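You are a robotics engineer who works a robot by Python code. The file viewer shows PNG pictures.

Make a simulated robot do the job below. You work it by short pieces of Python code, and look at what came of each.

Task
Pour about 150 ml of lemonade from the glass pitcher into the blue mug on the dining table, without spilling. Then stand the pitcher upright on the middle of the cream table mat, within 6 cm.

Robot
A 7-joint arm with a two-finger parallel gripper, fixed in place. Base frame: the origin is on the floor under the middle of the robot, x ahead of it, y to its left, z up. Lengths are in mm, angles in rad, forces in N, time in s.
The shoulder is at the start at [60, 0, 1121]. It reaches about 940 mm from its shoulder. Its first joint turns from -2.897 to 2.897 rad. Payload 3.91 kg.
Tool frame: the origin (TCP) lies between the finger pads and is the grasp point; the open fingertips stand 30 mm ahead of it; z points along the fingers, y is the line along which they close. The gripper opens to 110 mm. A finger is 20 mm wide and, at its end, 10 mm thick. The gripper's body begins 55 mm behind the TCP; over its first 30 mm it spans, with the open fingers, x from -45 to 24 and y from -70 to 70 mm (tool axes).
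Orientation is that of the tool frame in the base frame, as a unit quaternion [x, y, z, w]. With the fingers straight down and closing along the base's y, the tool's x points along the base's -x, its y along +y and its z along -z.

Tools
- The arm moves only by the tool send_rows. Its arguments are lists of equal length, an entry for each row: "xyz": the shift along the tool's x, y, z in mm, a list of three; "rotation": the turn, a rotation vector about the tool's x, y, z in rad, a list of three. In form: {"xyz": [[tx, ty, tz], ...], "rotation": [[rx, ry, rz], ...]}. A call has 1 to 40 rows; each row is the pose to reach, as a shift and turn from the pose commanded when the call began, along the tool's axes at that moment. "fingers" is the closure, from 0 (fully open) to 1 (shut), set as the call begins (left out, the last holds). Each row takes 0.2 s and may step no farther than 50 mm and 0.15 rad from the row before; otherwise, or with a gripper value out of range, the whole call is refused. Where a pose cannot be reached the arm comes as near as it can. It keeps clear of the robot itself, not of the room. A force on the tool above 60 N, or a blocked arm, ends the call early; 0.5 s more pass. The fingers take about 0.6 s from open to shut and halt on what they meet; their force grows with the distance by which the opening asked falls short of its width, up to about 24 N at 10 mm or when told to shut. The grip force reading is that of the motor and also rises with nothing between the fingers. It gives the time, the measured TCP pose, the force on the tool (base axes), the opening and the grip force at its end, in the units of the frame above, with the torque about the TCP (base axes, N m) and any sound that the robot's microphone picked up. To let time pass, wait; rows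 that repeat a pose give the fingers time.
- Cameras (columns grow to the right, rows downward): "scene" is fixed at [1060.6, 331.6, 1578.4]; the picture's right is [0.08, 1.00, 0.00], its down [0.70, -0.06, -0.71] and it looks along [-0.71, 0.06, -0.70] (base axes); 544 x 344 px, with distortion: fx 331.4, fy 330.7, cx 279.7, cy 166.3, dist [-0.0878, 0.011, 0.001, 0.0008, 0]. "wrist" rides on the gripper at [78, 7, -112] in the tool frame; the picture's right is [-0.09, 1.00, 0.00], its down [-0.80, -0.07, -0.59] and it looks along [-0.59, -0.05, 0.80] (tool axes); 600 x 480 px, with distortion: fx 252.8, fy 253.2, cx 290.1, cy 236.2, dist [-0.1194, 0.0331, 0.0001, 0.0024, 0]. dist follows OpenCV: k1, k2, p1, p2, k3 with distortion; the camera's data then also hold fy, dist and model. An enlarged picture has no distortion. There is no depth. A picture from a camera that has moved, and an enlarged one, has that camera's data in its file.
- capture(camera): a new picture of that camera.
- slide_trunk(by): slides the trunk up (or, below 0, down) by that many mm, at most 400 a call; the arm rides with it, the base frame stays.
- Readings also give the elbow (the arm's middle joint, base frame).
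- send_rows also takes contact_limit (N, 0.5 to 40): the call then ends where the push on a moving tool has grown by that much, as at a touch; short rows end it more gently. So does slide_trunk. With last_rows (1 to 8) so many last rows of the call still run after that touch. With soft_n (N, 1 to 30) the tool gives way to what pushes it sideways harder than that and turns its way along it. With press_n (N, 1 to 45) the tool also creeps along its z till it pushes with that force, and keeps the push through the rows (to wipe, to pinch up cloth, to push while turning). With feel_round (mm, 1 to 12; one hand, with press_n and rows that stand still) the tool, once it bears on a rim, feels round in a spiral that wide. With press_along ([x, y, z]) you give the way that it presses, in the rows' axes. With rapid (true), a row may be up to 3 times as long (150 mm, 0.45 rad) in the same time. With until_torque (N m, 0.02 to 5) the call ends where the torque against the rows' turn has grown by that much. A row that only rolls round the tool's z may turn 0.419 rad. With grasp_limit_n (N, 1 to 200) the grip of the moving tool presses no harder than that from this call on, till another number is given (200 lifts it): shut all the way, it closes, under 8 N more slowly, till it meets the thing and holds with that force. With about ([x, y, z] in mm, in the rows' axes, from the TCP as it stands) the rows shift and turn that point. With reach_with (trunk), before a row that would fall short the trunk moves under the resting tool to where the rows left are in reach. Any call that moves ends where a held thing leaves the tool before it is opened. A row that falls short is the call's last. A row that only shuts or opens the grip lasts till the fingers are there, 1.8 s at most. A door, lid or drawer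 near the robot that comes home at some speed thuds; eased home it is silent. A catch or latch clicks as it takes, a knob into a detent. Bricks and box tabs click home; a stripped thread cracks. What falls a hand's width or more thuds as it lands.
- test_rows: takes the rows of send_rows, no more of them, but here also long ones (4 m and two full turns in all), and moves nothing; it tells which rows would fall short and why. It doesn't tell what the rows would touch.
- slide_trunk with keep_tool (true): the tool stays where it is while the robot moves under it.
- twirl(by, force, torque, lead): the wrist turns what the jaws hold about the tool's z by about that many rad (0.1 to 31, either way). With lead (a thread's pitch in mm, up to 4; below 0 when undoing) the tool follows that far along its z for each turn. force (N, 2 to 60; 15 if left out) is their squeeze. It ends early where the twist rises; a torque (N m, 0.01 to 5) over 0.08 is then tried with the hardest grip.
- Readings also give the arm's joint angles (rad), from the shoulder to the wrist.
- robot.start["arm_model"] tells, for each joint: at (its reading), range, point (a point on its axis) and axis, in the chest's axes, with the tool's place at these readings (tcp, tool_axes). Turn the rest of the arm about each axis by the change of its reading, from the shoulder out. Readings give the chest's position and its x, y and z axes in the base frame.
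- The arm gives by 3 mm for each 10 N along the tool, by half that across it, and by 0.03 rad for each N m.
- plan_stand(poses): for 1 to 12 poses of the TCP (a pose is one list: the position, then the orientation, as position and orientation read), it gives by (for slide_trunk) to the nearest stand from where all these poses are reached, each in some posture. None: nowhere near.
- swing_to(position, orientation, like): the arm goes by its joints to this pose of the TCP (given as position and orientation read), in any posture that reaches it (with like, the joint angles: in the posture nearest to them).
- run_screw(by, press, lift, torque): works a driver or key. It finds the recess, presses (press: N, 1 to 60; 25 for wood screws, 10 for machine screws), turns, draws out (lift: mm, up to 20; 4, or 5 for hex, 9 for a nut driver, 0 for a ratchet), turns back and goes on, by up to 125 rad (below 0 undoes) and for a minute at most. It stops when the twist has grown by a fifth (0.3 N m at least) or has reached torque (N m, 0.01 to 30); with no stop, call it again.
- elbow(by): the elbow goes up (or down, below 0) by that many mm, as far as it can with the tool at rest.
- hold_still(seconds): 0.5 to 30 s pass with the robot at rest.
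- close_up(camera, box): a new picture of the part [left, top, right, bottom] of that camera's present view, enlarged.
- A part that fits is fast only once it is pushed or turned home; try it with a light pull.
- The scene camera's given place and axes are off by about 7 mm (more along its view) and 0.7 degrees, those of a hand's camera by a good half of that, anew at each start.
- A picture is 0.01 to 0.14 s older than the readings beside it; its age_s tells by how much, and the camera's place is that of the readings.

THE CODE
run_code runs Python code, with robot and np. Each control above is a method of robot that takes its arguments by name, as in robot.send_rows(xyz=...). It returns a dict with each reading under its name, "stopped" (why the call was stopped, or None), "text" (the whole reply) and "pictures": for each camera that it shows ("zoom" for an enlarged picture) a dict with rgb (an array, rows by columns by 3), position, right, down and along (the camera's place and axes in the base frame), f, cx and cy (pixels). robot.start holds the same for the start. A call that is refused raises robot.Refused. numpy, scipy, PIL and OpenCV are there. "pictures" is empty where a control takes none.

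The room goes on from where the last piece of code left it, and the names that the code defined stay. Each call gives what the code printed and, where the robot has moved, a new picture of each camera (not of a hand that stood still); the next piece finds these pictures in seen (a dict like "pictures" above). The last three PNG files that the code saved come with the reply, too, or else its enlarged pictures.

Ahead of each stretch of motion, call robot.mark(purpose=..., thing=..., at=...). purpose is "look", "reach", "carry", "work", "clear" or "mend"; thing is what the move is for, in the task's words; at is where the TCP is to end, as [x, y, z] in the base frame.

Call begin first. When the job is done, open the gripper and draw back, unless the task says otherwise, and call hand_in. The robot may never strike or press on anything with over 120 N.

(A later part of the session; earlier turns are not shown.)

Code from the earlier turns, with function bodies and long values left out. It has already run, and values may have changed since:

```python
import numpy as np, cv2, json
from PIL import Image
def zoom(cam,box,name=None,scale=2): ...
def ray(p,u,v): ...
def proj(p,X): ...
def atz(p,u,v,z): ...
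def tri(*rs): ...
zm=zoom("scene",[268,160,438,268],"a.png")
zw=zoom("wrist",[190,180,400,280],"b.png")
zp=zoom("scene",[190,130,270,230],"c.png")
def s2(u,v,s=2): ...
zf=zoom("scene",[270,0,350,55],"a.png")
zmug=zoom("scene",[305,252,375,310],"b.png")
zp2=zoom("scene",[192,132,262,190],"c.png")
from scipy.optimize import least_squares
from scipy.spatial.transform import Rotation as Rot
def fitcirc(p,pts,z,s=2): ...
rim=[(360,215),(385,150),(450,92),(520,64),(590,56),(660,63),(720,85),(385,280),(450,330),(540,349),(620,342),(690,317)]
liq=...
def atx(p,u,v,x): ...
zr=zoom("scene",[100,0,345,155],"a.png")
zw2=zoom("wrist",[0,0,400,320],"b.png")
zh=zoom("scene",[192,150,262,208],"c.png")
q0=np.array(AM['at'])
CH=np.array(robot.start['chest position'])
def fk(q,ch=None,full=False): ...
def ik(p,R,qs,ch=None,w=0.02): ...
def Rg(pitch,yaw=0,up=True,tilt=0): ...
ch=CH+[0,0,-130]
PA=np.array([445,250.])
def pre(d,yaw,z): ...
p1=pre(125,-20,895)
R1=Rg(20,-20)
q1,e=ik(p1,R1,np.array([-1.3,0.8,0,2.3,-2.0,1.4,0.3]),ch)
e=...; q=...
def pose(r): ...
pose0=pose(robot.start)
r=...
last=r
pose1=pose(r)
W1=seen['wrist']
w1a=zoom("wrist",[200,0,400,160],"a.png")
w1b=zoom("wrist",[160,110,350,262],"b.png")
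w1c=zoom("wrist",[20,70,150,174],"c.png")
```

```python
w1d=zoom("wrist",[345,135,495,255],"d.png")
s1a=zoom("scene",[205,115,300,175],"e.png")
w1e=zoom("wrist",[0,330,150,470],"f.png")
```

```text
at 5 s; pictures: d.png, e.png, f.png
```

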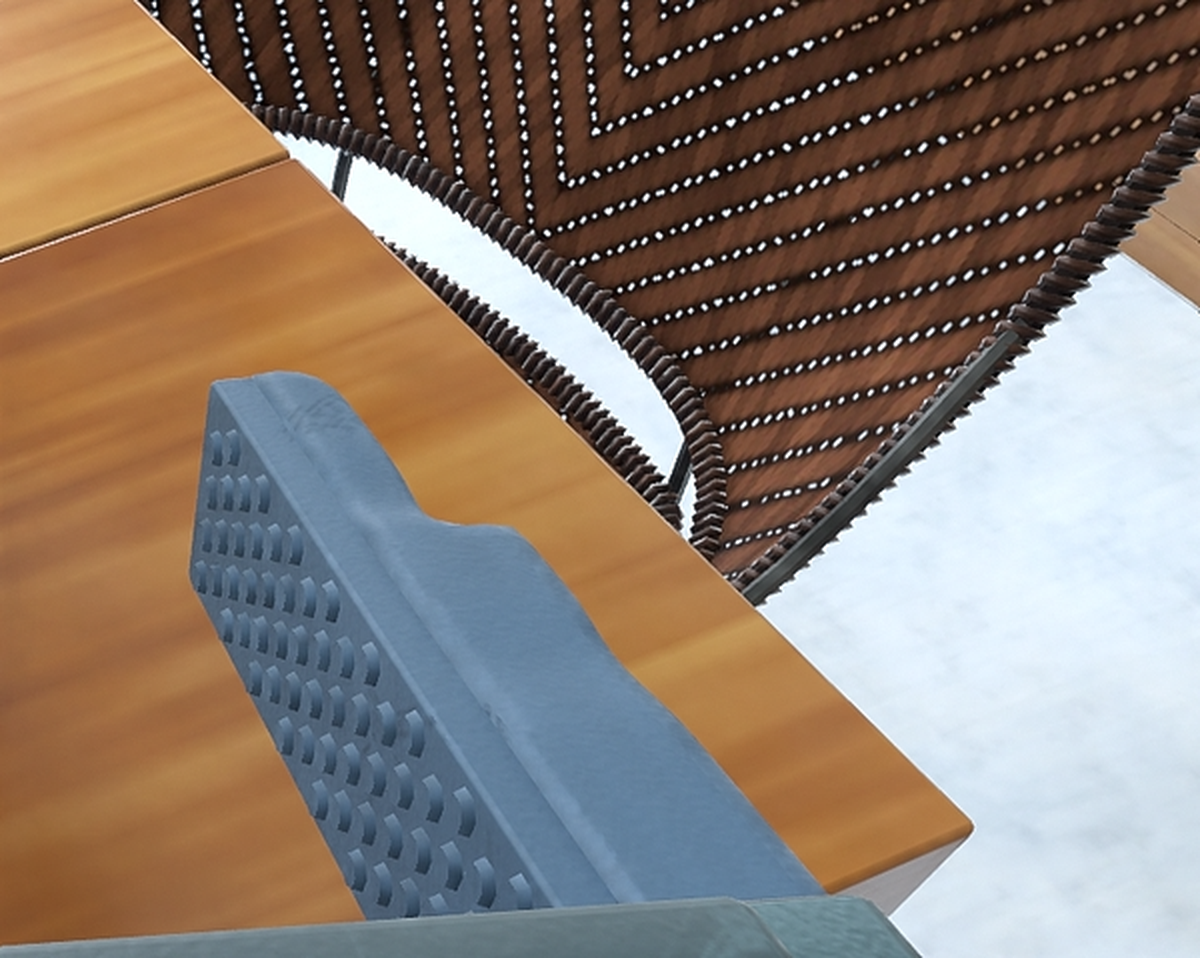

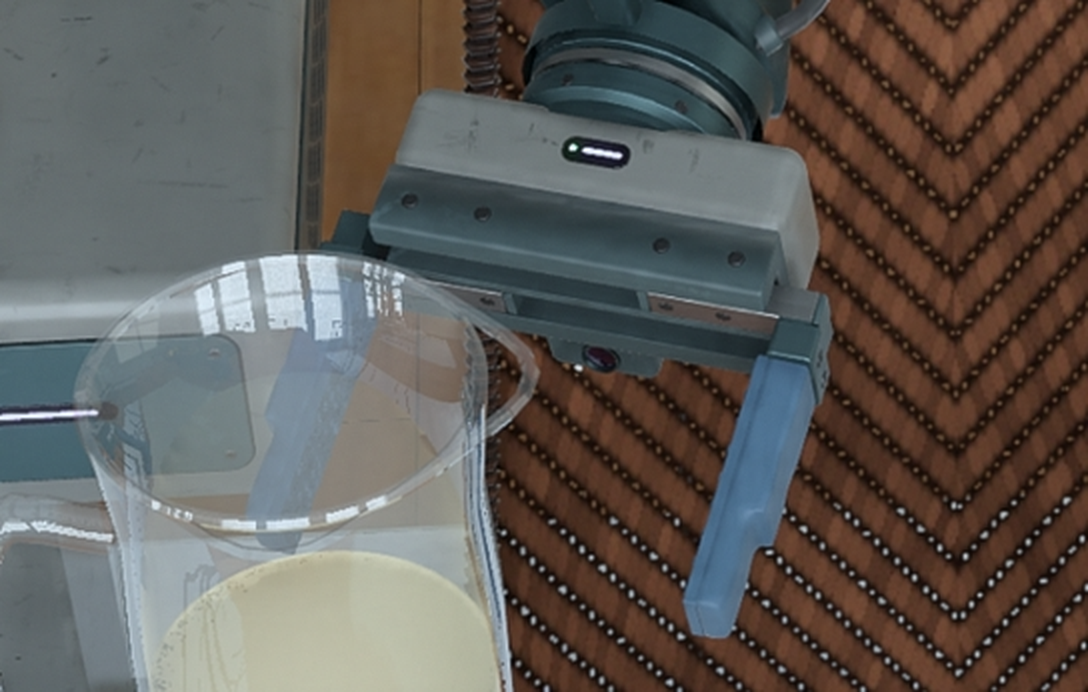

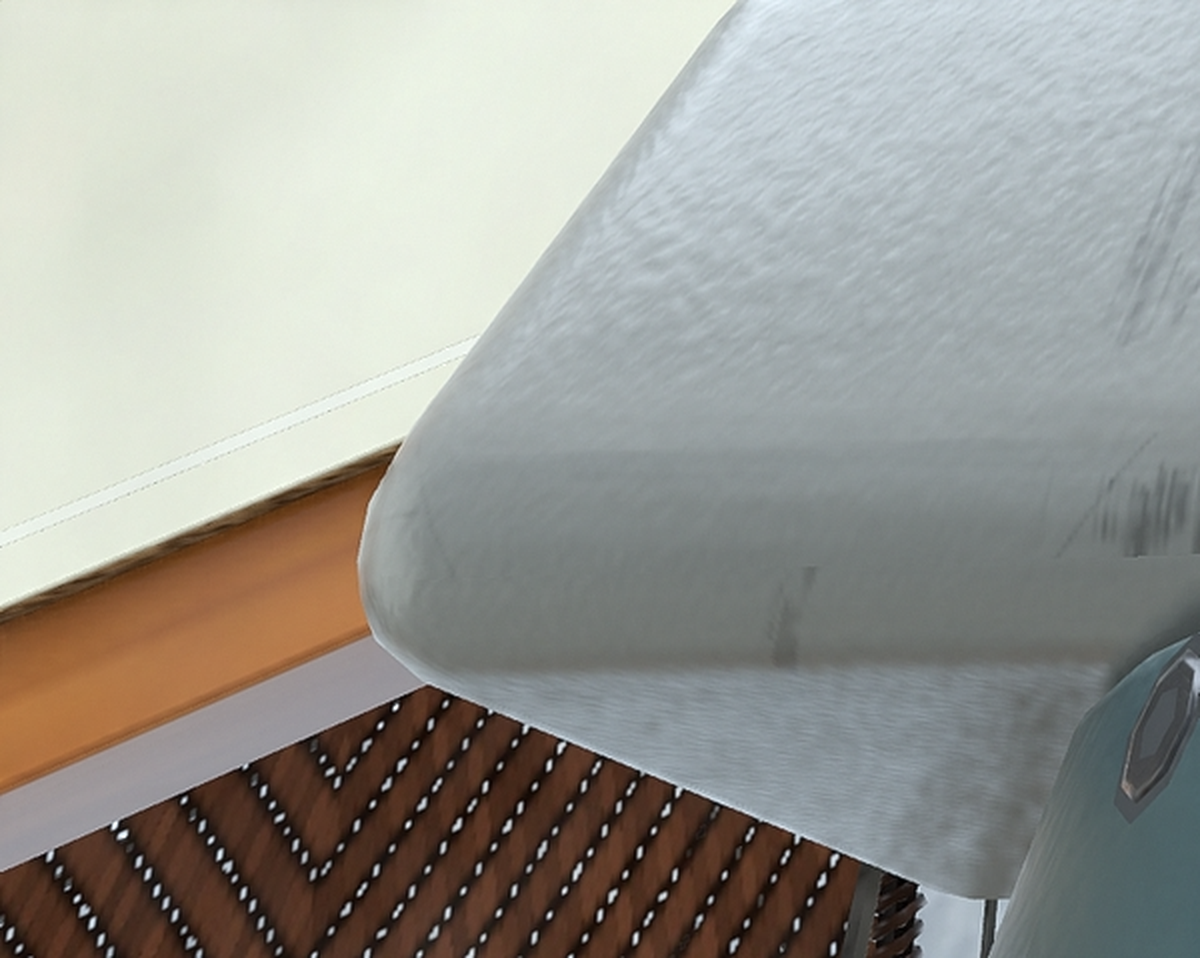

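```python
def corr(p,c):
    B=np.stack([p['right'],p['down'],p['along']],1)
    U,_,Vt=np.linalg.svd(B);B=U@Vt
    B2=B@Rot.from_rotvec(c[3:]).as_matrix()
    q=dict(p);q['position']=np.array(p['position'])+B@c[:3];q['right'],q['down'],q['along']=B2.T
    return q
def res_pt(p,X,uv,s=2,sig=0.0012):
    o,d=ray(p,*s2(*uv,s));v=X-o;v/=np.linalg.norm(v);e=v-d
    return [e@p['right']/sig,e@p['down']/sig]
def res_circ(p,c,z,rad,pts,sig=0.0012):
    out=[]
    for uv in pts:
        o,d=ray(p,*s2(*uv));X=o+d*(z-o[2])/d[2];n=X[:2]-c;e=np.linalg.norm(n)-rad;n/=np.linalg.norm(n)
        t=np.array([-n[1],n[0],0]);m=np.cross(t,d);m/=np.linalg.norm(m)
        out.append(e*abs(m[:2]@n)/np.linalg.norm(X-o)/sig)
    return out
liqw=[(136,275),(160,222),(230,178),(350,136),(480,114),(600,112),(700,127),(750,157),(765,192),(735,240),(650,290),(520,328),(400,345),(290,346),(200,332),(155,308)]
mrw=[(140,355),(170,296),(250,243),(350,199),(450,173),(530,167),(585,177),(601,200),(575,247),(500,302),(400,346),(300,374),(220,385),(165,378)]
mrs=[(442,230),(460,152),(520,93),(600,69),(700,92),(775,152),(817,235),(823,285),(800,355),(740,408),(660,425),(570,402),(495,342),(455,280)]
pbw=[(640,615),(670,667),(730,708),(820,725),(910,712),(990,670),(1035,620)]
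pbs=[(507,595),(520,625),(560,650),(608,657),(660,644),(692,615),(705,575)]
names=dict(cs=np.zeros(6),cw=np.zeros(6),zt=[776.],dm=[4.],m1=[600,385.],m2=[335,390.],tc=[307,100.],sm=[460,100.],pc=[445,250.],zl=[953.],rl=[40.],rb=[43.],mc=[710,510.],zmr=[872.],rm=[38.],
  scr=[20,-70,24,45.],led=[30,8,-100.],fw=[10.],ch1=[-32,288,864.],ch2=[-42,613,856.],dp=np.zeros(6))
x0=np.concatenate([np.array(v,float) for v in names.values()])
def unpack(x):
    o={};i=0
    for k,v in names.items():
        o[k]=x[i:i+len(v)] if len(v)>1 else x[i];i+=len(v)
    return o
def F(x):
    a=unpack(x);Sx=lambda p:corr(p,a['cs']);Wx=lambda p:corr(p,a['cw']);r=[]
    r+=list(a['cs']/[5,5,9,.008,.008,.008])+list(a['cw']/[3,3,4,.005,.005,.005])+[(a['dm']-4)/1.5,(a['fw']-10)/0.7]+list(a['dp'])
    t1=lambda v:pose1[0]+pose1[1]@np.array(v);t0=lambda v:pose0[0]+pose0[1]@np.array(v);fw=a['fw']
    r+=res_pt(Wx(w1b),t1([fw,-55,30]),(288,541),sig=.005)+res_pt(Wx(w1b),t1([-fw,-55,30]),(339,690),sig=.005)
    r+=res_pt(Wx(w1d),t1([fw,55,30]),(212,381),sig=.005)+res_pt(Wx(w1d),t1([-fw,55,30]),(190,585),sig=.005)
    r+=res_pt(Sx(s1a),t1([fw,-55,30]),(683,600))+res_pt(Sx(s1a),t1([-fw,-55,30]),(691,634))
    r+=res_pt(Sx(zf),t0([-fw,-55,30]),(292,573))+res_pt(Sx(zf),t0([-fw,55,30]),(726,558))+res_pt(Sx(zf),t0([fw,55,30]),(712,527))
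    sx,sz,ya,yb=a['scr']
    for y,us,uw in [(yb,(409,200),(427.5,268)),(ya,(483,213),(359,273)),(-ya,(661,245),(195.5,283)),(-yb,(736,258),(137,286.5))]:
        r+=res_pt(Sx(s1a),t1([sx,y,sz]),us)+res_pt(Wx(W1),t1([sx,y,sz]),uw,1,.008)
    r+=res_pt(Sx(s1a),t1(a['led']),(573,148))+res_pt(Wx(W1),t1(a['led']),(298.5,350),1,.01)
    zt=a['zt'];zmat=zt+a['dm']
    X=np.r_[a['m1'],zmat];r+=res_pt(Sx(zm),X,(137,590))+res_pt(Wx(w1b),X,(92,326),sig=.002)
    X=np.r_[a['m2'],zmat];r+=res_pt(Sx(zm),X,(89,146))+res_pt(Wx(zw),X,(398,433),sig=.002)
    X=np.r_[a['tc'],zt];r+=res_pt(Sx(zp),X,(288,367))+res_pt(Wx(w1d),X,(973,827),sig=.002)
    X=np.r_[a['sm'],zt];r+=res_pt(Sx(zp),X,(246,660))+res_pt(Wx(w1d),X,(291,157),sig=.002)
    r+=res_pt(Sx(zr),a['ch1'],(660,462),sig=.004)+res_pt(Wx(zw2),a['ch1'],(428,125),sig=.01)
    r+=res_pt(Sx(zr),a['ch2'],(1012,443),sig=.004)+res_pt(Wx(zw2),a['ch2'],(1118,15),sig=.01)
    r+=res_circ(Sx(zp2),a['pc'],a['zl'],a['rl'],liq)+res_circ(Wx(w1a),a['pc'],a['zl'],a['rl'],liqw,.003)
    r+=res_circ(Sx(zp),a['pc'],zt+2,a['rb'],pbs,.002)+res_circ(Wx(w1b),a['pc'],zt+2,a['rb'],pbw,.004)
    r+=res_circ(Sx(zmug),a['mc'],a['zmr'],a['rm'],mrs)+res_circ(Wx(w1c),a['mc'],a['zmr'],a['rm'],mrw,.002)
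    return np.array(r)
sol=least_squares(F,x0,x_scale='jac');A=unpack(sol.x)
sd=unpack(np.sqrt(np.diag(np.linalg.inv(sol.jac.T@sol.jac))))
for k in A: print(k,np.round(A[k],4),'+-',np.round(sd[k],4))
print(sol.cost,len(sol.fun),sol.fun.round(1))
SC=lambda p:corr(p,A['cs']);WC=lambda p:corr(p,A['cw'])
```

```text
cs [-6.269  4.33  -0.192  0.002 -0.003 -0.004] +- [3.203 3.03  2.837 0.003 0.003 0.002]
cw [ 2.078  3.498 -4.37  -0.002 -0.001 -0.001] +- [0.403 0.635 0.893 0.003 0.002 0.003]
zt 776.7464 +- 1.1548
dm 5.3317 +- 0.9874
m1 [599.344 388.763] +- [1.547 0.999]
m2 [339.137 389.25 ] +- [1.449 1.033]
tc [310.874  98.144] +- [1.03  1.357]
sm [479.796  98.605] +- [1.372 1.276]
pc [449.614 251.036] +- [0.875 0.528]
zl 952.4245 +- 0.6444
rl 39.8799 +- 0.2757
rb 42.5472 +- 0.5491
mc [710.497 511.56 ] +- [1.405 1.203]
zmr 871.1682 +- 1.0317
rm 37.8284 +- 0.2728
scr [ 24.119 -63.393  24.861  45.438] +- [0.754 0.735 0.502 0.665]
led [ 25.703   6.457 -87.128] +- [1.539 0.626 0.98 ]
fw 9.8466 +- 0.3889
ch1 [-33.358 280.271 859.971] +- [6.647 4.571 7.15 ]
ch2 [-42.837 608.823 857.789] +- [7.196 4.609 8.577]
dp [-0. -0. -0. -0.  0.  0.] +- [1. 1. 1. 1. 1. 1.]
8.465018058139512 152 [-1.3  0.9 -0.   0.3 -0.3 -0.5  0.7  1.2 -1.1 -0.3 -0.1 -0.1  0.9 -0.2 -0.  -0.  -0.  -0.   0.   0.   0.3 -0.3  0.3  0.4 -0.2  0.6 -0.4  0.2 -0.5  0.1 -0.
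 -0.1  0.7 -0.3 -0.5 -0.2 -0.4 -0.5  0.4  0.1  0.1  0.2  0.1  0.1  0.1  0.3 -0.   0.   0.  -0.  -0.2  0.1 -0.3 -0.5 -0.   0.  -0.   0.   0.1  0.2  0.1  0.2
 -0.1  0.3  0.  -0.3  0.5 -0.2  0.2 -0.3  0.3 -0.4  0.1 -0.5 -0.1 -0.   0.1  0.  -0.2  0.   0.1 -0.  -0.1 -0.5  0.   0.4  0.2 -0.3 -0.2 -0.3  0.  -0.1 -0.3
 -0.5 -0.   0.  -0.1  0.1  0.2  0.1  0.5  0.1  0.1 -0.1  0.  -0.1  0.   0.2  0.7  0.5  0.6  0.5 -0.2 -0.1  0.5  0.4  0.1 -0.2 -0.2 -0.2 -0.5 -0.4 -0.2  0.4
  0.2 -0.1 -0.2  0.5  0.2 -0.3 -0.5 -0.1  0.1  0.4  0.4 -0.1 -0.8 -0.3 -0.2 -0.  -0.   0.2  0.2  0.   0.3  0.1 -0.1  0.1  0.   0.   0.2  0.2]
at 5 s; pictures: none, as the robot has not moved
```

```python
PA=A['pc'].copy();ZT=float(A['zt']);MC=A['mc'].copy();ZM=float(A['zmr'])
s=least_squares(lambda a:res_circ(SC(zp2),PA,a[0],a[1],rim),[1040,45]);print('rim',s.x,s.fun.round(1));ZR,RR=s.x
for z in (ZR-4,ZR,ZR+4): print('spout',z,atz(SC(zp2),*s2(842,182),z)[:2]-PA)
for uv in [(770,115),(805,135),(830,155),(842,182),(835,210),(812,240),(780,262),(740,290)]: 
    v=atz(SC(zp2),*s2(*uv),ZR)[:2]-PA;print(uv,v.round(1),np.linalg.norm(v).round(1))
def atplane(p,uv,ang):
    n=np.array([np.cos(ang),np.sin(ang),0]);o,d=ray(p,*s2(*uv));X=o+d*((np.r_[PA,0]-o)@n)/(d@n)
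    return np.linalg.norm(X[:2]-PA),X[2]
hs=[(400,122),(310,115),(268,140),(250,230),(262,320),(295,400),(335,458),(400,497),(465,520)]
hw=[(1005,0),(975,200),(935,400),(895,520),(845,600),(800,655)]
for ang in (-8,-4,0,4,8):
    print(ang,[tuple(np.round(atplane(SC(zh),q,np.radians(ang))).astype(int).tolist()) for q in hs]);print('   ',[tuple(np.round(atplane(WC(w1a),q,np.radians(ang))).astype(int).tolist()) for q in hw])
print('handle low',atplane(SC(zh),(468,538),0),atplane(WC(w1a),(768,712),0),atplane(WC(w1a),(810,668),0))
def sil(p,uv):
    o,d=ray(p,*s2(*uv));t=((PA-o[:2])@d[:2])/(d[:2]@d[:2]);X=o+t*d;return round(np.linalg.norm(X[:2]-PA),1),round(X[2])
print([sil(WC(w1a),q) for q in [(25,20),(60,120),(95,230),(130,350),(170,480),(240,715),(310,950),(778,200),(772,500),(752,900)]])
print([sil(WC(w1a),q) for q in [(142,300),(192,480),(258,708),(328,955),(763,220),(752,600),(737,950)]])
print([sil(WC(w1b),q) for q in [(495,50),(560,280),(630,535),(1045,380),(1038,540)]])
print([sil(SC(zp2),q) for q in [(375,270),(392,330),(405,390),(415,470),(432,560),(790,270),(797,340),(808,420),(818,520),(828,650)]])
def overlay(p,curves,name,s=2):
    im=cv2.resize(p['rgb'],None,fx=s,fy=s,interpolation=cv2.INTER_LANCZOS4).copy()
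    for X,col in curves:
        for u,v in (proj(p,X)+0.5)*s-0.5: cv2.circle(im,(int(round(u)),int(round(v))),1,col,-1)
    Image.fromarray(im).save(name)
def circ(c,z,rad,n=90):
    t=np.linspace(0,2*np.pi,n,endpoint=False);return np.stack([c[0]+rad*np.cos(t),c[1]+rad*np.sin(t),np.full(n,z)],1)
mb=[(482,310),(520,295),(570,292),(620,305),(670,340),(700,372),(716,403)]
s=least_squares(lambda a:res_circ(SC(zmug),MC,a[0],a[1],mb),[785,33]);print('mug floor',s.x,s.fun.round(1))
overlay(SC(zmug),[(circ(MC,s.x[0],s.x[1]),(255,0,0)),(circ(MC,ZM-2,35.5),(0,255,0)),(circ(MC,ZT+5,38.5),(255,255,0))],'a.png')
overlay(SC(zp),[(circ(PA,ZR,RR),(255,0,0)),(circ(PA,A['zl'],A['rl']),(0,255,0)),(circ(PA,ZT+7,39.8),(0,0,255))],'b.png')
w1h=zoom("wrist",[305,50,385,130],"c.png")
```

```text
rim [1040.282   45.001] [-0.3 -0.4  0.4  0.7  0.3 -0.  -0.5 -0.6  0.4  0.5  0.3 -0.2]
spout 1036.2820384461168 [-4.981 54.076]
spout 1040.2820384461168 [-0.391 54.224]
spout 1044.2820384461168 [ 4.198 54.373]
(770, 115) [-23.   39.5] 45.7
(805, 135) [-16.   46.7] 49.4
(830, 155) [-9.1 51.9] 52.7
(842, 182) [-0.4 54.2] 54.2
(835, 210) [ 8.2 52.6] 53.3
(812, 240) [17.1 47.8] 50.8
(780, 262) [23.3 41.3] 47.4
(740, 290) [31.  33.2] 45.4
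-8 [(43, 998), (63, 999), (73, 991), (82, 963), (84, 934), (80, 907), (74, 887), (60, 875), (46, 867)]
    [(73, 963), (72, 943), (71, 920), (67, 904), (59, 893), (52, 885)]
-4 [(42, 1001), (61, 1003), (71, 996), (80, 968), (81, 940), (78, 913), (72, 893), (59, 879), (45, 871)]
    [(75, 961), (75, 942), (73, 918), (69, 902), (61, 891), (54, 883)]
0 [(42, 1003), (60, 1007), (70, 1000), (78, 974), (80, 946), (77, 919), (71, 899), (58, 884), (44, 875)]
    [(79, 960), (79, 940), (77, 916), (72, 899), (64, 888), (56, 881)]
4 [(41, 1006), (59, 1011), (69, 1005), (77, 979), (79, 951), (76, 925), (70, 904), (57, 888), (43, 878)]
    [(83, 959), (83, 938), (81, 913), (76, 896), (67, 885), (58, 878)]
8 [(41, 1009), (59, 1014), (68, 1009), (76, 984), (78, 957), (75, 930), (69, 909), (57, 893), (43, 881)]
    [(88, 957), (88, 936), (86, 910), (80, 893), (71, 882), (61, 875)]
handle low (np.float64(44.037476492573376), np.float64(868.0361150335665)) (np.float64(49.964563361748986), np.float64(871.9480703649933)) (np.float64(57.99477830656318), np.float64(877.8428281457057))
[(np.float64(44.0), 976), (np.float64(43.4), 968), (np.float64(43.1), 958), (np.float64(43.2), 946), (np.float64(42.9), 931), (np.float64(42.8), 897), (np.float64(42.6), 850), (np.float64(41.5), 952), (np.float64(42.7), 918), (np.float64(42.8), 849)]
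[(np.float64(40.0), 950), (np.float64(40.0), 930), (np.float64(39.8), 897), (np.float64(39.6), 848), (np.float64(39.8), 950), (np.float64(40.4), 904), (np.float64(40.4), 837)]
[(np.float64(39.7), 897), (np.float64(39.6), 859), (np.float64(39.9), 801), (np.float64(40.5), 827), (np.float64(40.5), 786)]
[(np.float64(43.4), 1030), (np.float64(42.3), 1013), (np.float64(41.9), 995), (np.float64(43.0), 971), (np.float64(43.1), 943), (np.float64(41.8), 1015), (np.float64(42.0), 994), (np.float64(42.8), 970), (np.float64(43.0), 938), (np.float64(42.7), 894)]
mug floor [784.495  32.9  ] [ 0.   0.   0.1  0.1 -0.3  0.1 -0. ]
at 5 s; pictures: a.png, b.png, c.png
```

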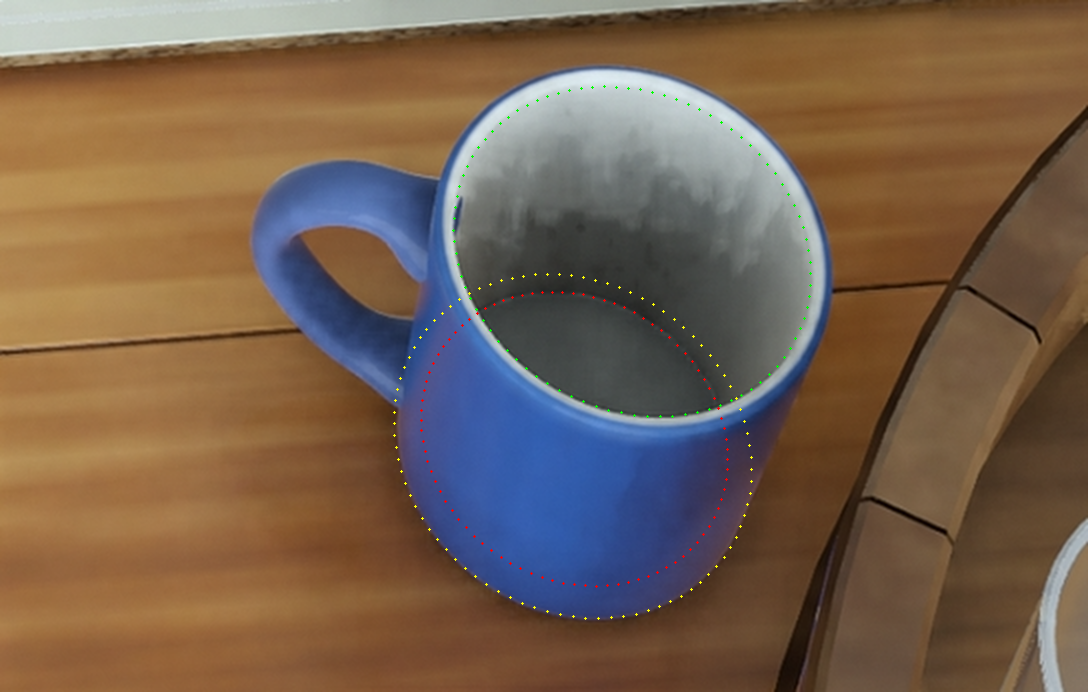

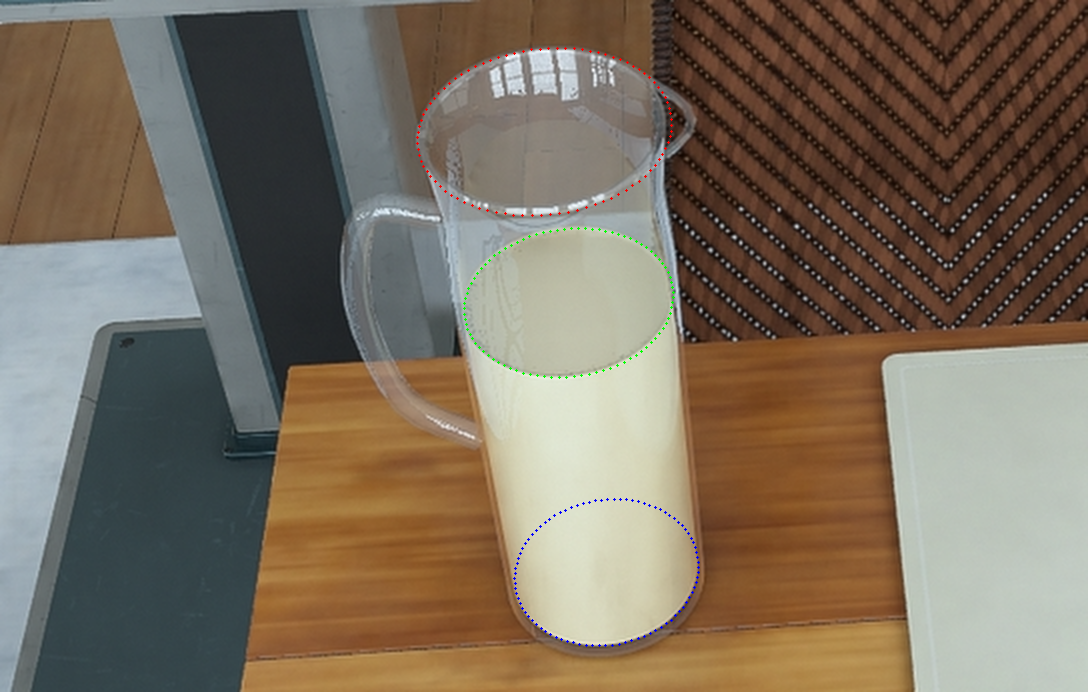

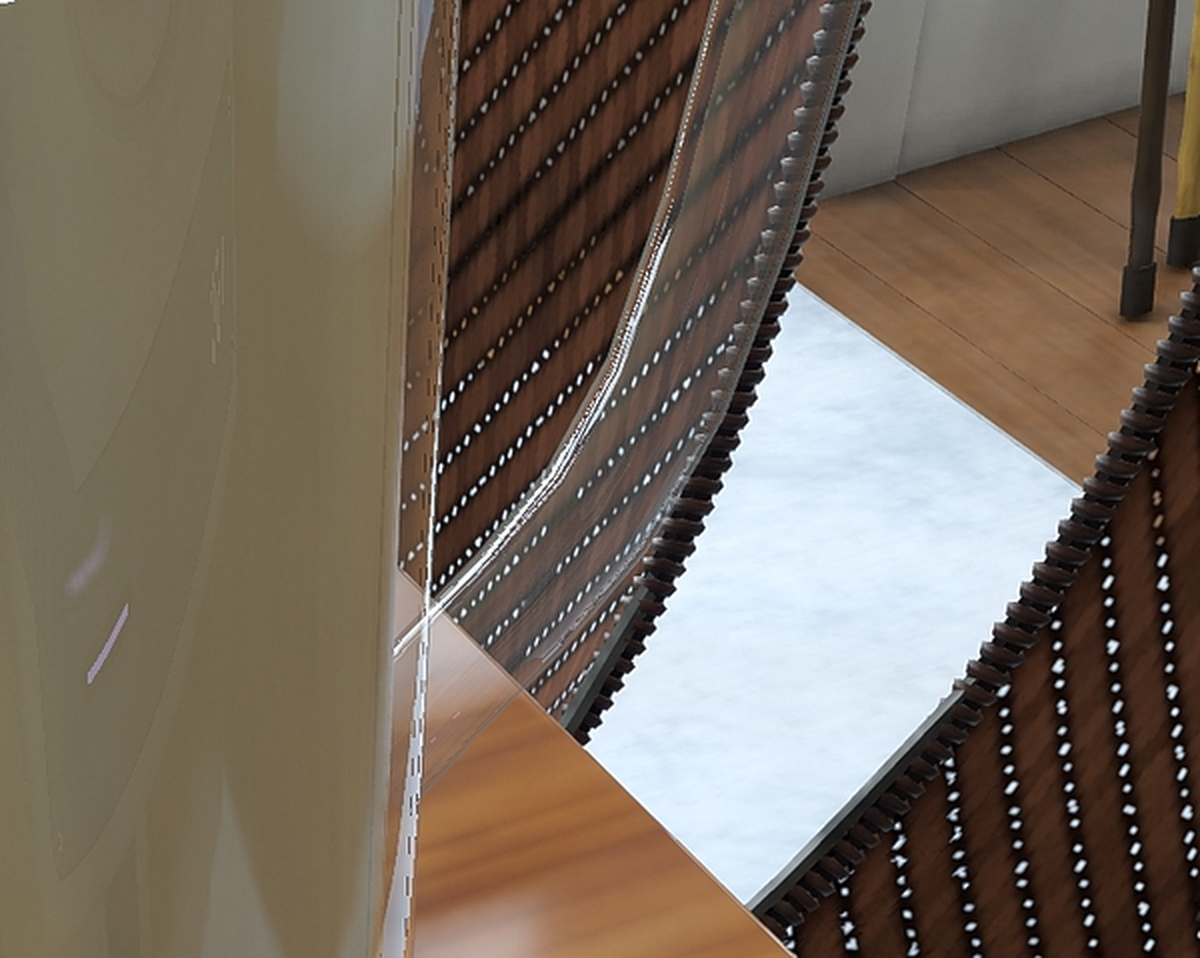

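```python
CMD=[p1.copy(),R1.copy()]
def rows(poses):
    p,R=CMD
    return dict(xyz=[(R.T@(q-p)).tolist() for q,_ in poses],rotation=[Rot.from_matrix(R.T@Q).as_rotvec().tolist() for _,Q in poses])
def go(poses,show=True,**kw):
    global last
    r=robot.send_rows(**rows(poses),**kw);last=r
    if r['stopped'] is None: CMD[0],CMD[1]=poses[-1][0].copy(),poses[-1][1].copy()
    else: CMD[0],CMD[1]=pose(r)
    p,R=pose(r)
    if show: print(r['text']);print('err',(p-CMD[0]).round(1),np.degrees(Rot.from_matrix(R@CMD[1].T).as_rotvec()).round(2))
    return r
ease=lambda s:(lambda t:t*t*(3-2*t))(np.clip(s,0,1))
PG=pre(6,0,851)
off=p1-pre(128,-20,895)
path=[]
for s in np.linspace(0,1,13)[1:]:
    e=ease(s);yaw=-20*(1-ease(e/0.92))
    path.append((pre(128+(6-128)*e,yaw,895+(851-895)*min(1,e*1.05))+off*(1-ease(2*e)),Rg(20,yaw)))
t=robot.test_rows(**rows(path));print(t['text'])
```

```text
every row is in reach
at 5 s; pictures: scene, wrist
```

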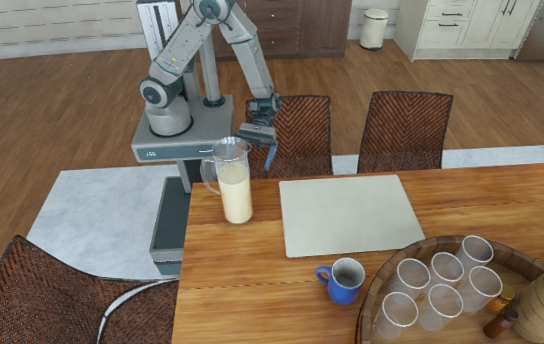

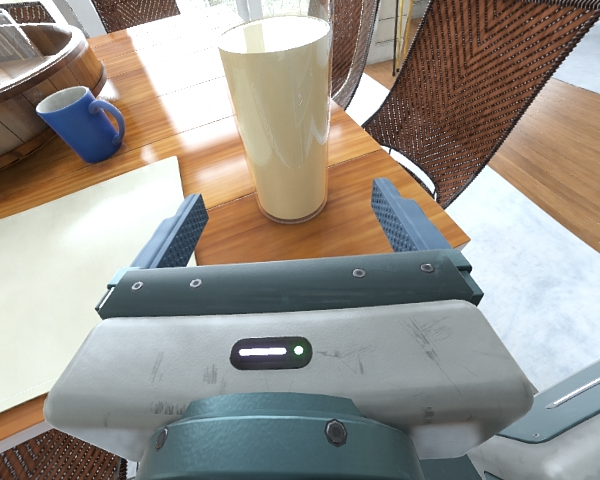

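```python
robot.mark(purpose="reach",thing="glass pitcher",at=PG.round().tolist())
r=go(path)
g1=zoom("scene",[190,135,280,230],"a.png")
g2=zoom("wrist",[140,60,450,308],"b.png")
```

```text
t: 7.8
position: [443.3, 251.0, 850.6]
orientation: [0.819, -0.001, 0.573, 0.003]
wrist_force: [0.2, 0.0, -0.5]
torque: [0.0, -0.02, 0.02]
grip_width: 110.1
grip_force: 0.0
joint angles: [-0.958, 0.672, -0.037, 2.436, -2.204, 1.182, -0.017]
elbow: [212.8, 218.0, 1265.6]
joints allow a turn about the tool's z of: [3.84, -4.189]
trunk travel left (down, up): [-436.0, 174.0]
chest position: [0.5, 1.4, 995.1]
chest axes: [[1.0, 0.0, -0.0001], [0.0, 1.0, -0.0003], [0.0001, 0.0003, 1.0]]
err [-0.3 -0.  -0.4] [-0.22  0.04 -0.29]
at 8 s; pictures: scene, wrist, a.png, b.png
```

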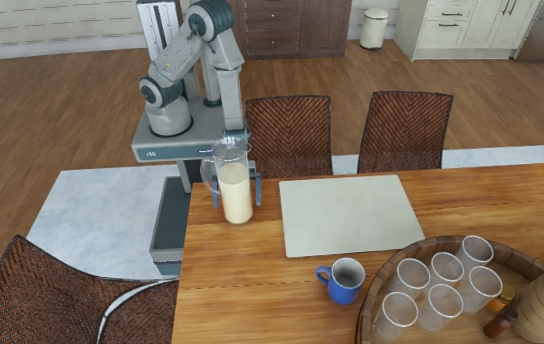

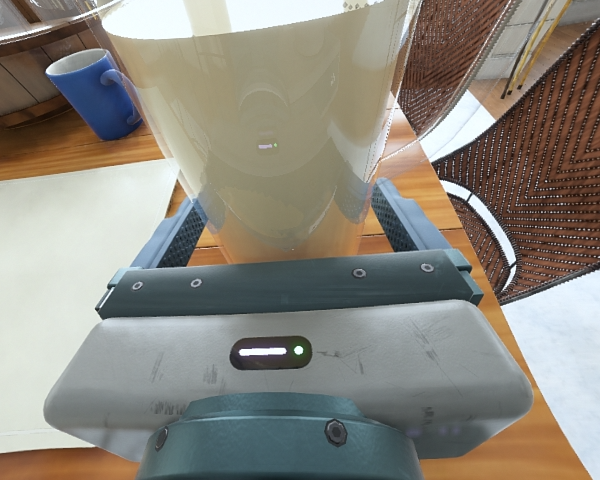

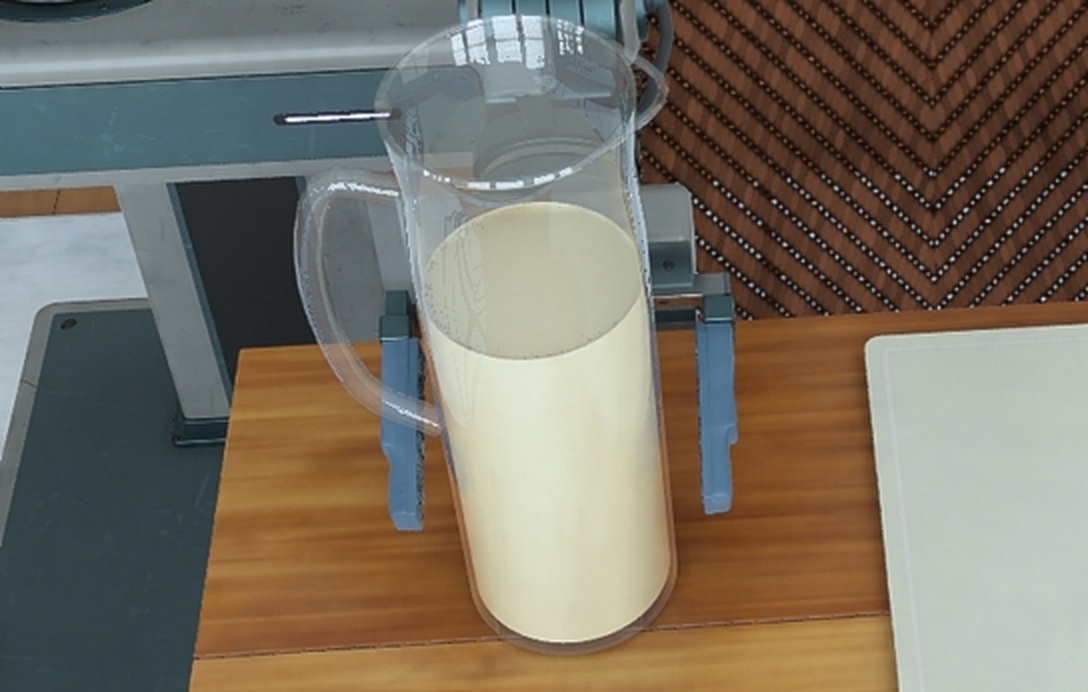

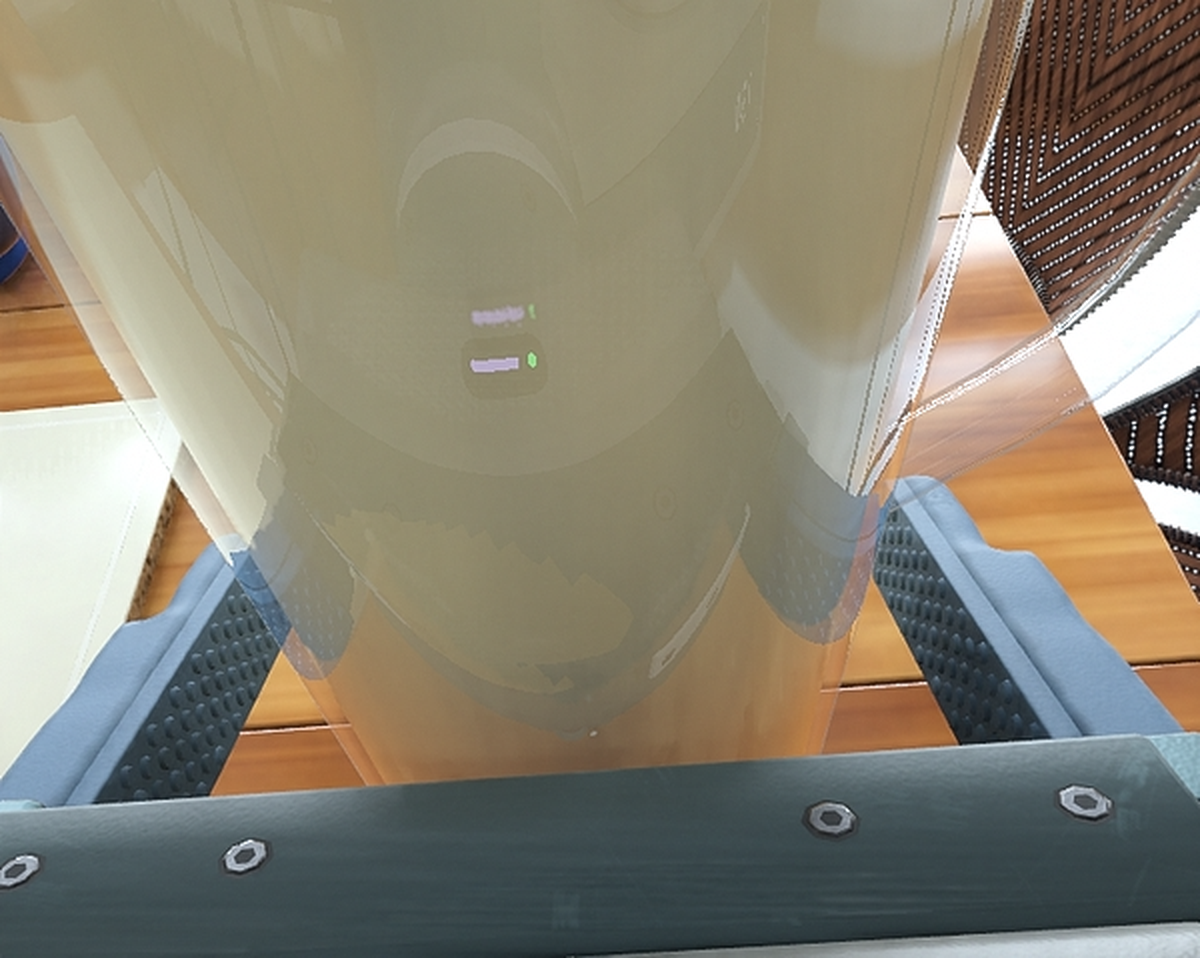

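```python
print([sil(WC(g2),q) for q in [(70,320),(210,535),(365,783),(985,150),(915,410),(825,750)]])
r=go([(CMD[0].copy(),CMD[1].copy())],fingers=1.0)
poseG=pose(r)
g3=zoom("scene",[190,135,280,230],"a.png")
g4=zoom("wrist",[140,60,450,308],"b.png")
```

```text
[(np.float64(41.4), 924), (np.float64(41.0), 898), (np.float64(41.0), 840), (np.float64(42.6), 927), (np.float64(42.8), 902), (np.float64(43.7), 833)]
t: 8.8
position: [443.1, 249.8, 849.7]
orientation: [0.82, -0.001, 0.573, 0.003]
wrist_force: [-0.5, -0.6, -0.5]
mean force: [-0.03, -0.75, 0.03]
torque: [-0.04, -0.1, -0.01]
grip_width: 84.7
grip_force: 24.0
joint angles: [-0.956, 0.67, -0.038, 2.438, -2.204, 1.182, -0.017]
elbow: [213.8, 216.2, 1265.9]
joints allow a turn about the tool's z of: [3.84, -4.189]
trunk travel left (down, up): [-436.0, 174.0]
chest position: [0.4, 1.3, 995.1]
chest axes: [[1.0, -0.0001, 0.0], [0.0001, 1.0, -0.0001], [0.0, 0.0001, 1.0]]
err [-0.5 -1.2 -1.3] [-0.22  0.11 -0.29]
at 9 s; pictures: scene, wrist, a.png, b.png
```

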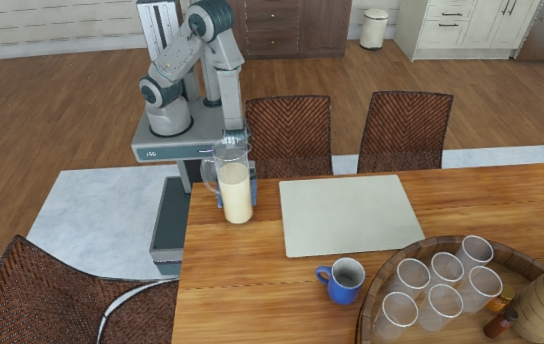

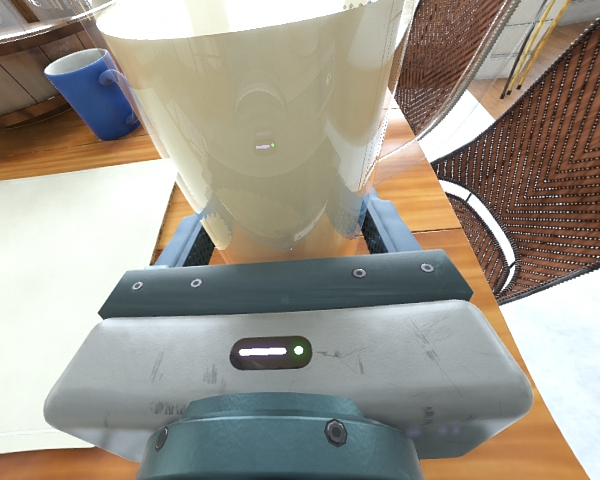

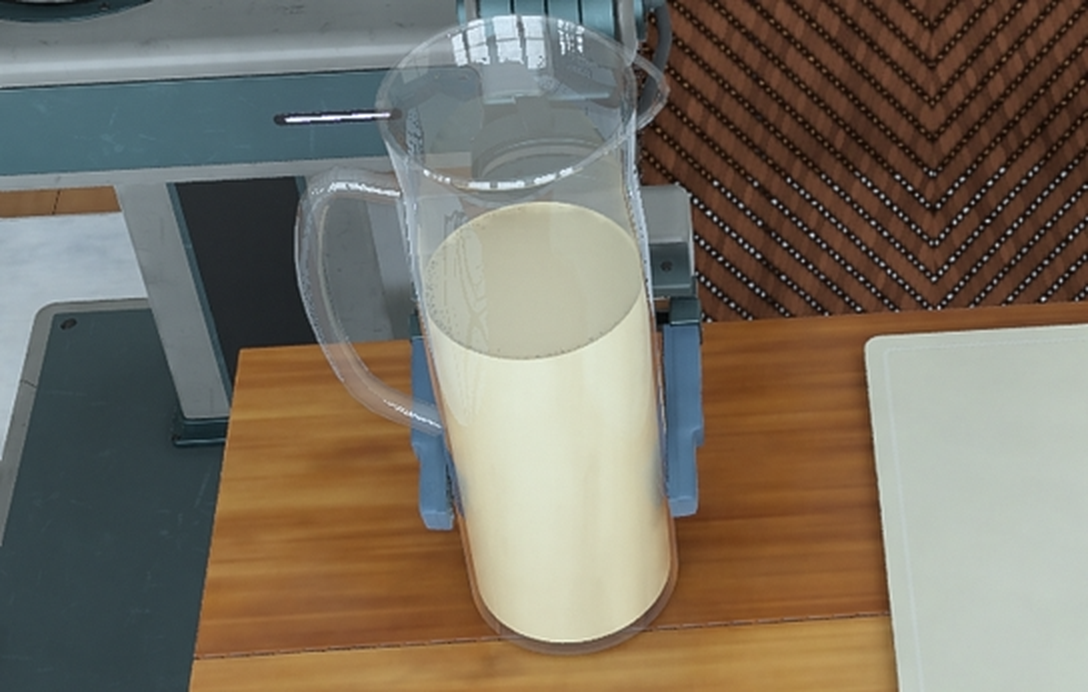

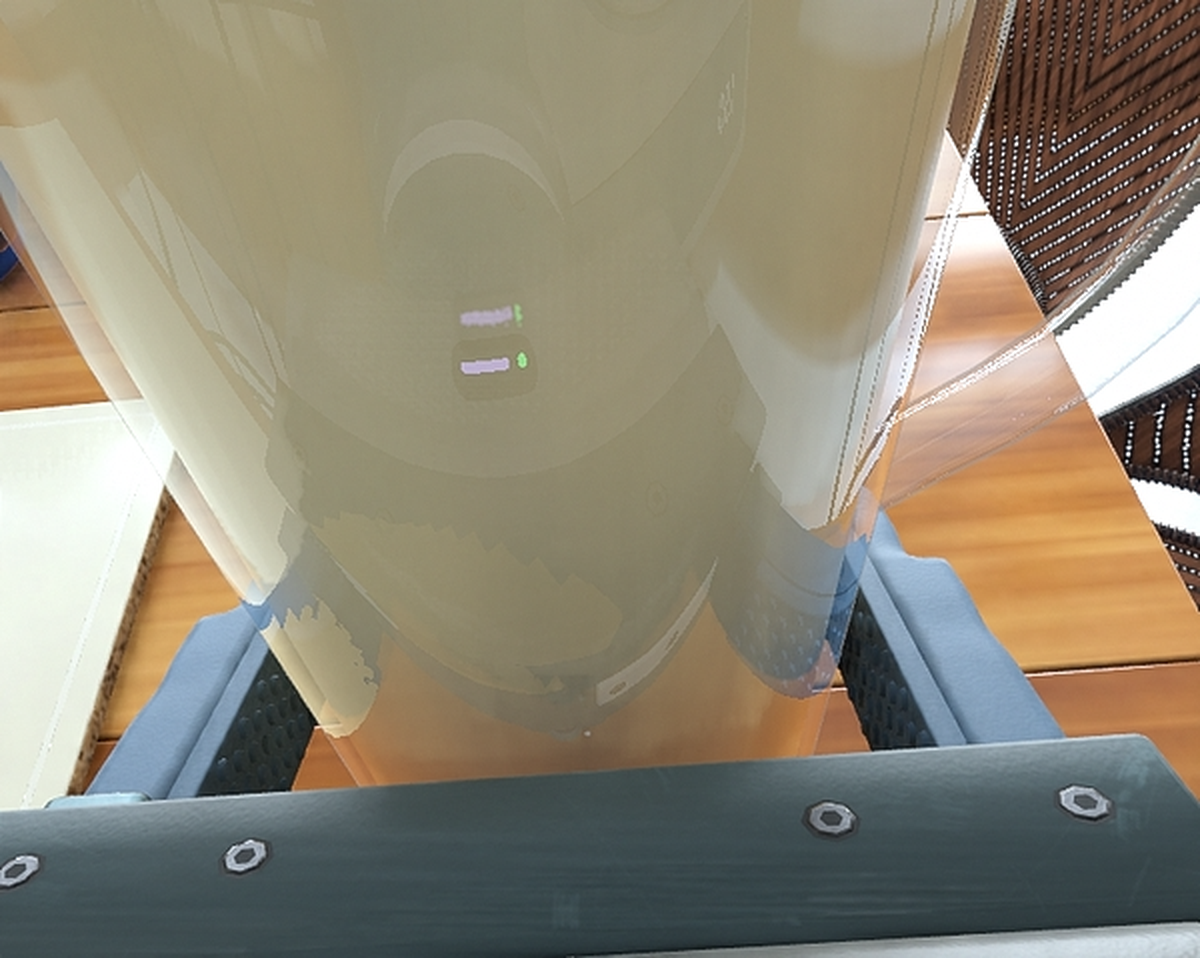

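```python
O0=np.array([PA[0],250.4,ZT])
pT=poseG[0]-O0;RT=poseG[1].copy()
def tool_of(O,RP): return O+RP@pT,RP@RT
def pit_of(p,R):
    RP=R@RT.T;return p-RP@pT,RP
robot.mark(purpose="carry",thing="glass pitcher",at=[704,310,880])
pS,RS=CMD[0].copy(),CMD[1].copy()
r=go([(pS+np.array([8*ease(s)**2,0,35*ease(s)]),RS) for s in np.linspace(0,1,7)[1:]])
h=robot.hold_still(seconds=2.0);print(h['text']);print(h.keys())
g5=zoom("scene",[190,125,280,220],"a.png")
g6=zoom("wrist",[140,60,450,308],"b.png")
O,RP=pit_of(*pose(h))
def pcurves(O,RP):
    return [((RP@circ((0,0),z,rad).T).T+O,col) for z,rad,col in [(ZR-ZT,45,(255,0,0)),(7,39.8,(0,0,255))]]+[((RP@np.array([[0,54.2,ZR-ZT]]).T).T+O,(0,255,0))]
overlay(SC(g5),pcurves(O,RP),'a.png')
```

```text
t: 10.5
position: [452.1, 250.7, 885.4]
orientation: [0.82, 0.0, 0.572, 0.0]
wrist_force: [-0.4, -0.2, -13.7]
torque: [0.01, 0.11, 0.02]
grip_width: 84.7
grip_force: 24.3
joint angles: [-0.942, 0.557, -0.047, 2.442, -2.192, 1.115, -0.106]
elbow: [195.1, 187.9, 1293.0]
joints allow a turn about the tool's z of: [3.84, -4.014]
trunk travel left (down, up): [-436.0, 174.0]
chest position: [0.5, 0.9, 994.9]
chest axes: [[1.0, 0.0, -0.0008], [0.0, 1.0, -0.0007], [0.0008, 0.0007, 1.0]]
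err [ 0.5 -0.3 -0.6] [0.  0.2 0. ]
t: 12.5
position: [452.4, 250.8, 885.1]
orientation: [0.82, 0.0, 0.572, 0.0]
wrist_force: [0.1, 0.1, -14.5]
mean force: [0.0, 0.1, -14.63]
torque: [0.0, 0.07, -0.02]
grip_width: 84.7
grip_force: 24.0
joint angles: [-0.942, 0.559, -0.047, 2.442, -2.194, 1.115, -0.105]
elbow: [199.4, 188.1, 1295.0]
trunk travel left (down, up): [-436.0, 174.0]
chest position: [0.5, 0.9, 994.9]
chest axes: [[1.0, 0.0, -0.0008], [0.0, 1.0, -0.0006], [0.0008, 0.0006, 1.0]]
dict_keys(['stopped', 'text', 't', 'position', 'orientation', 'wrist_force', 'mean force', 'torque', 'grip_width', 'grip_force', 'joint angles', 'elbow', 'trunk travel left (down, up)', 'chest position', 'chest axes', 'pictures'])
at 12 s; pictures: scene, wrist, b.png, a.png
```

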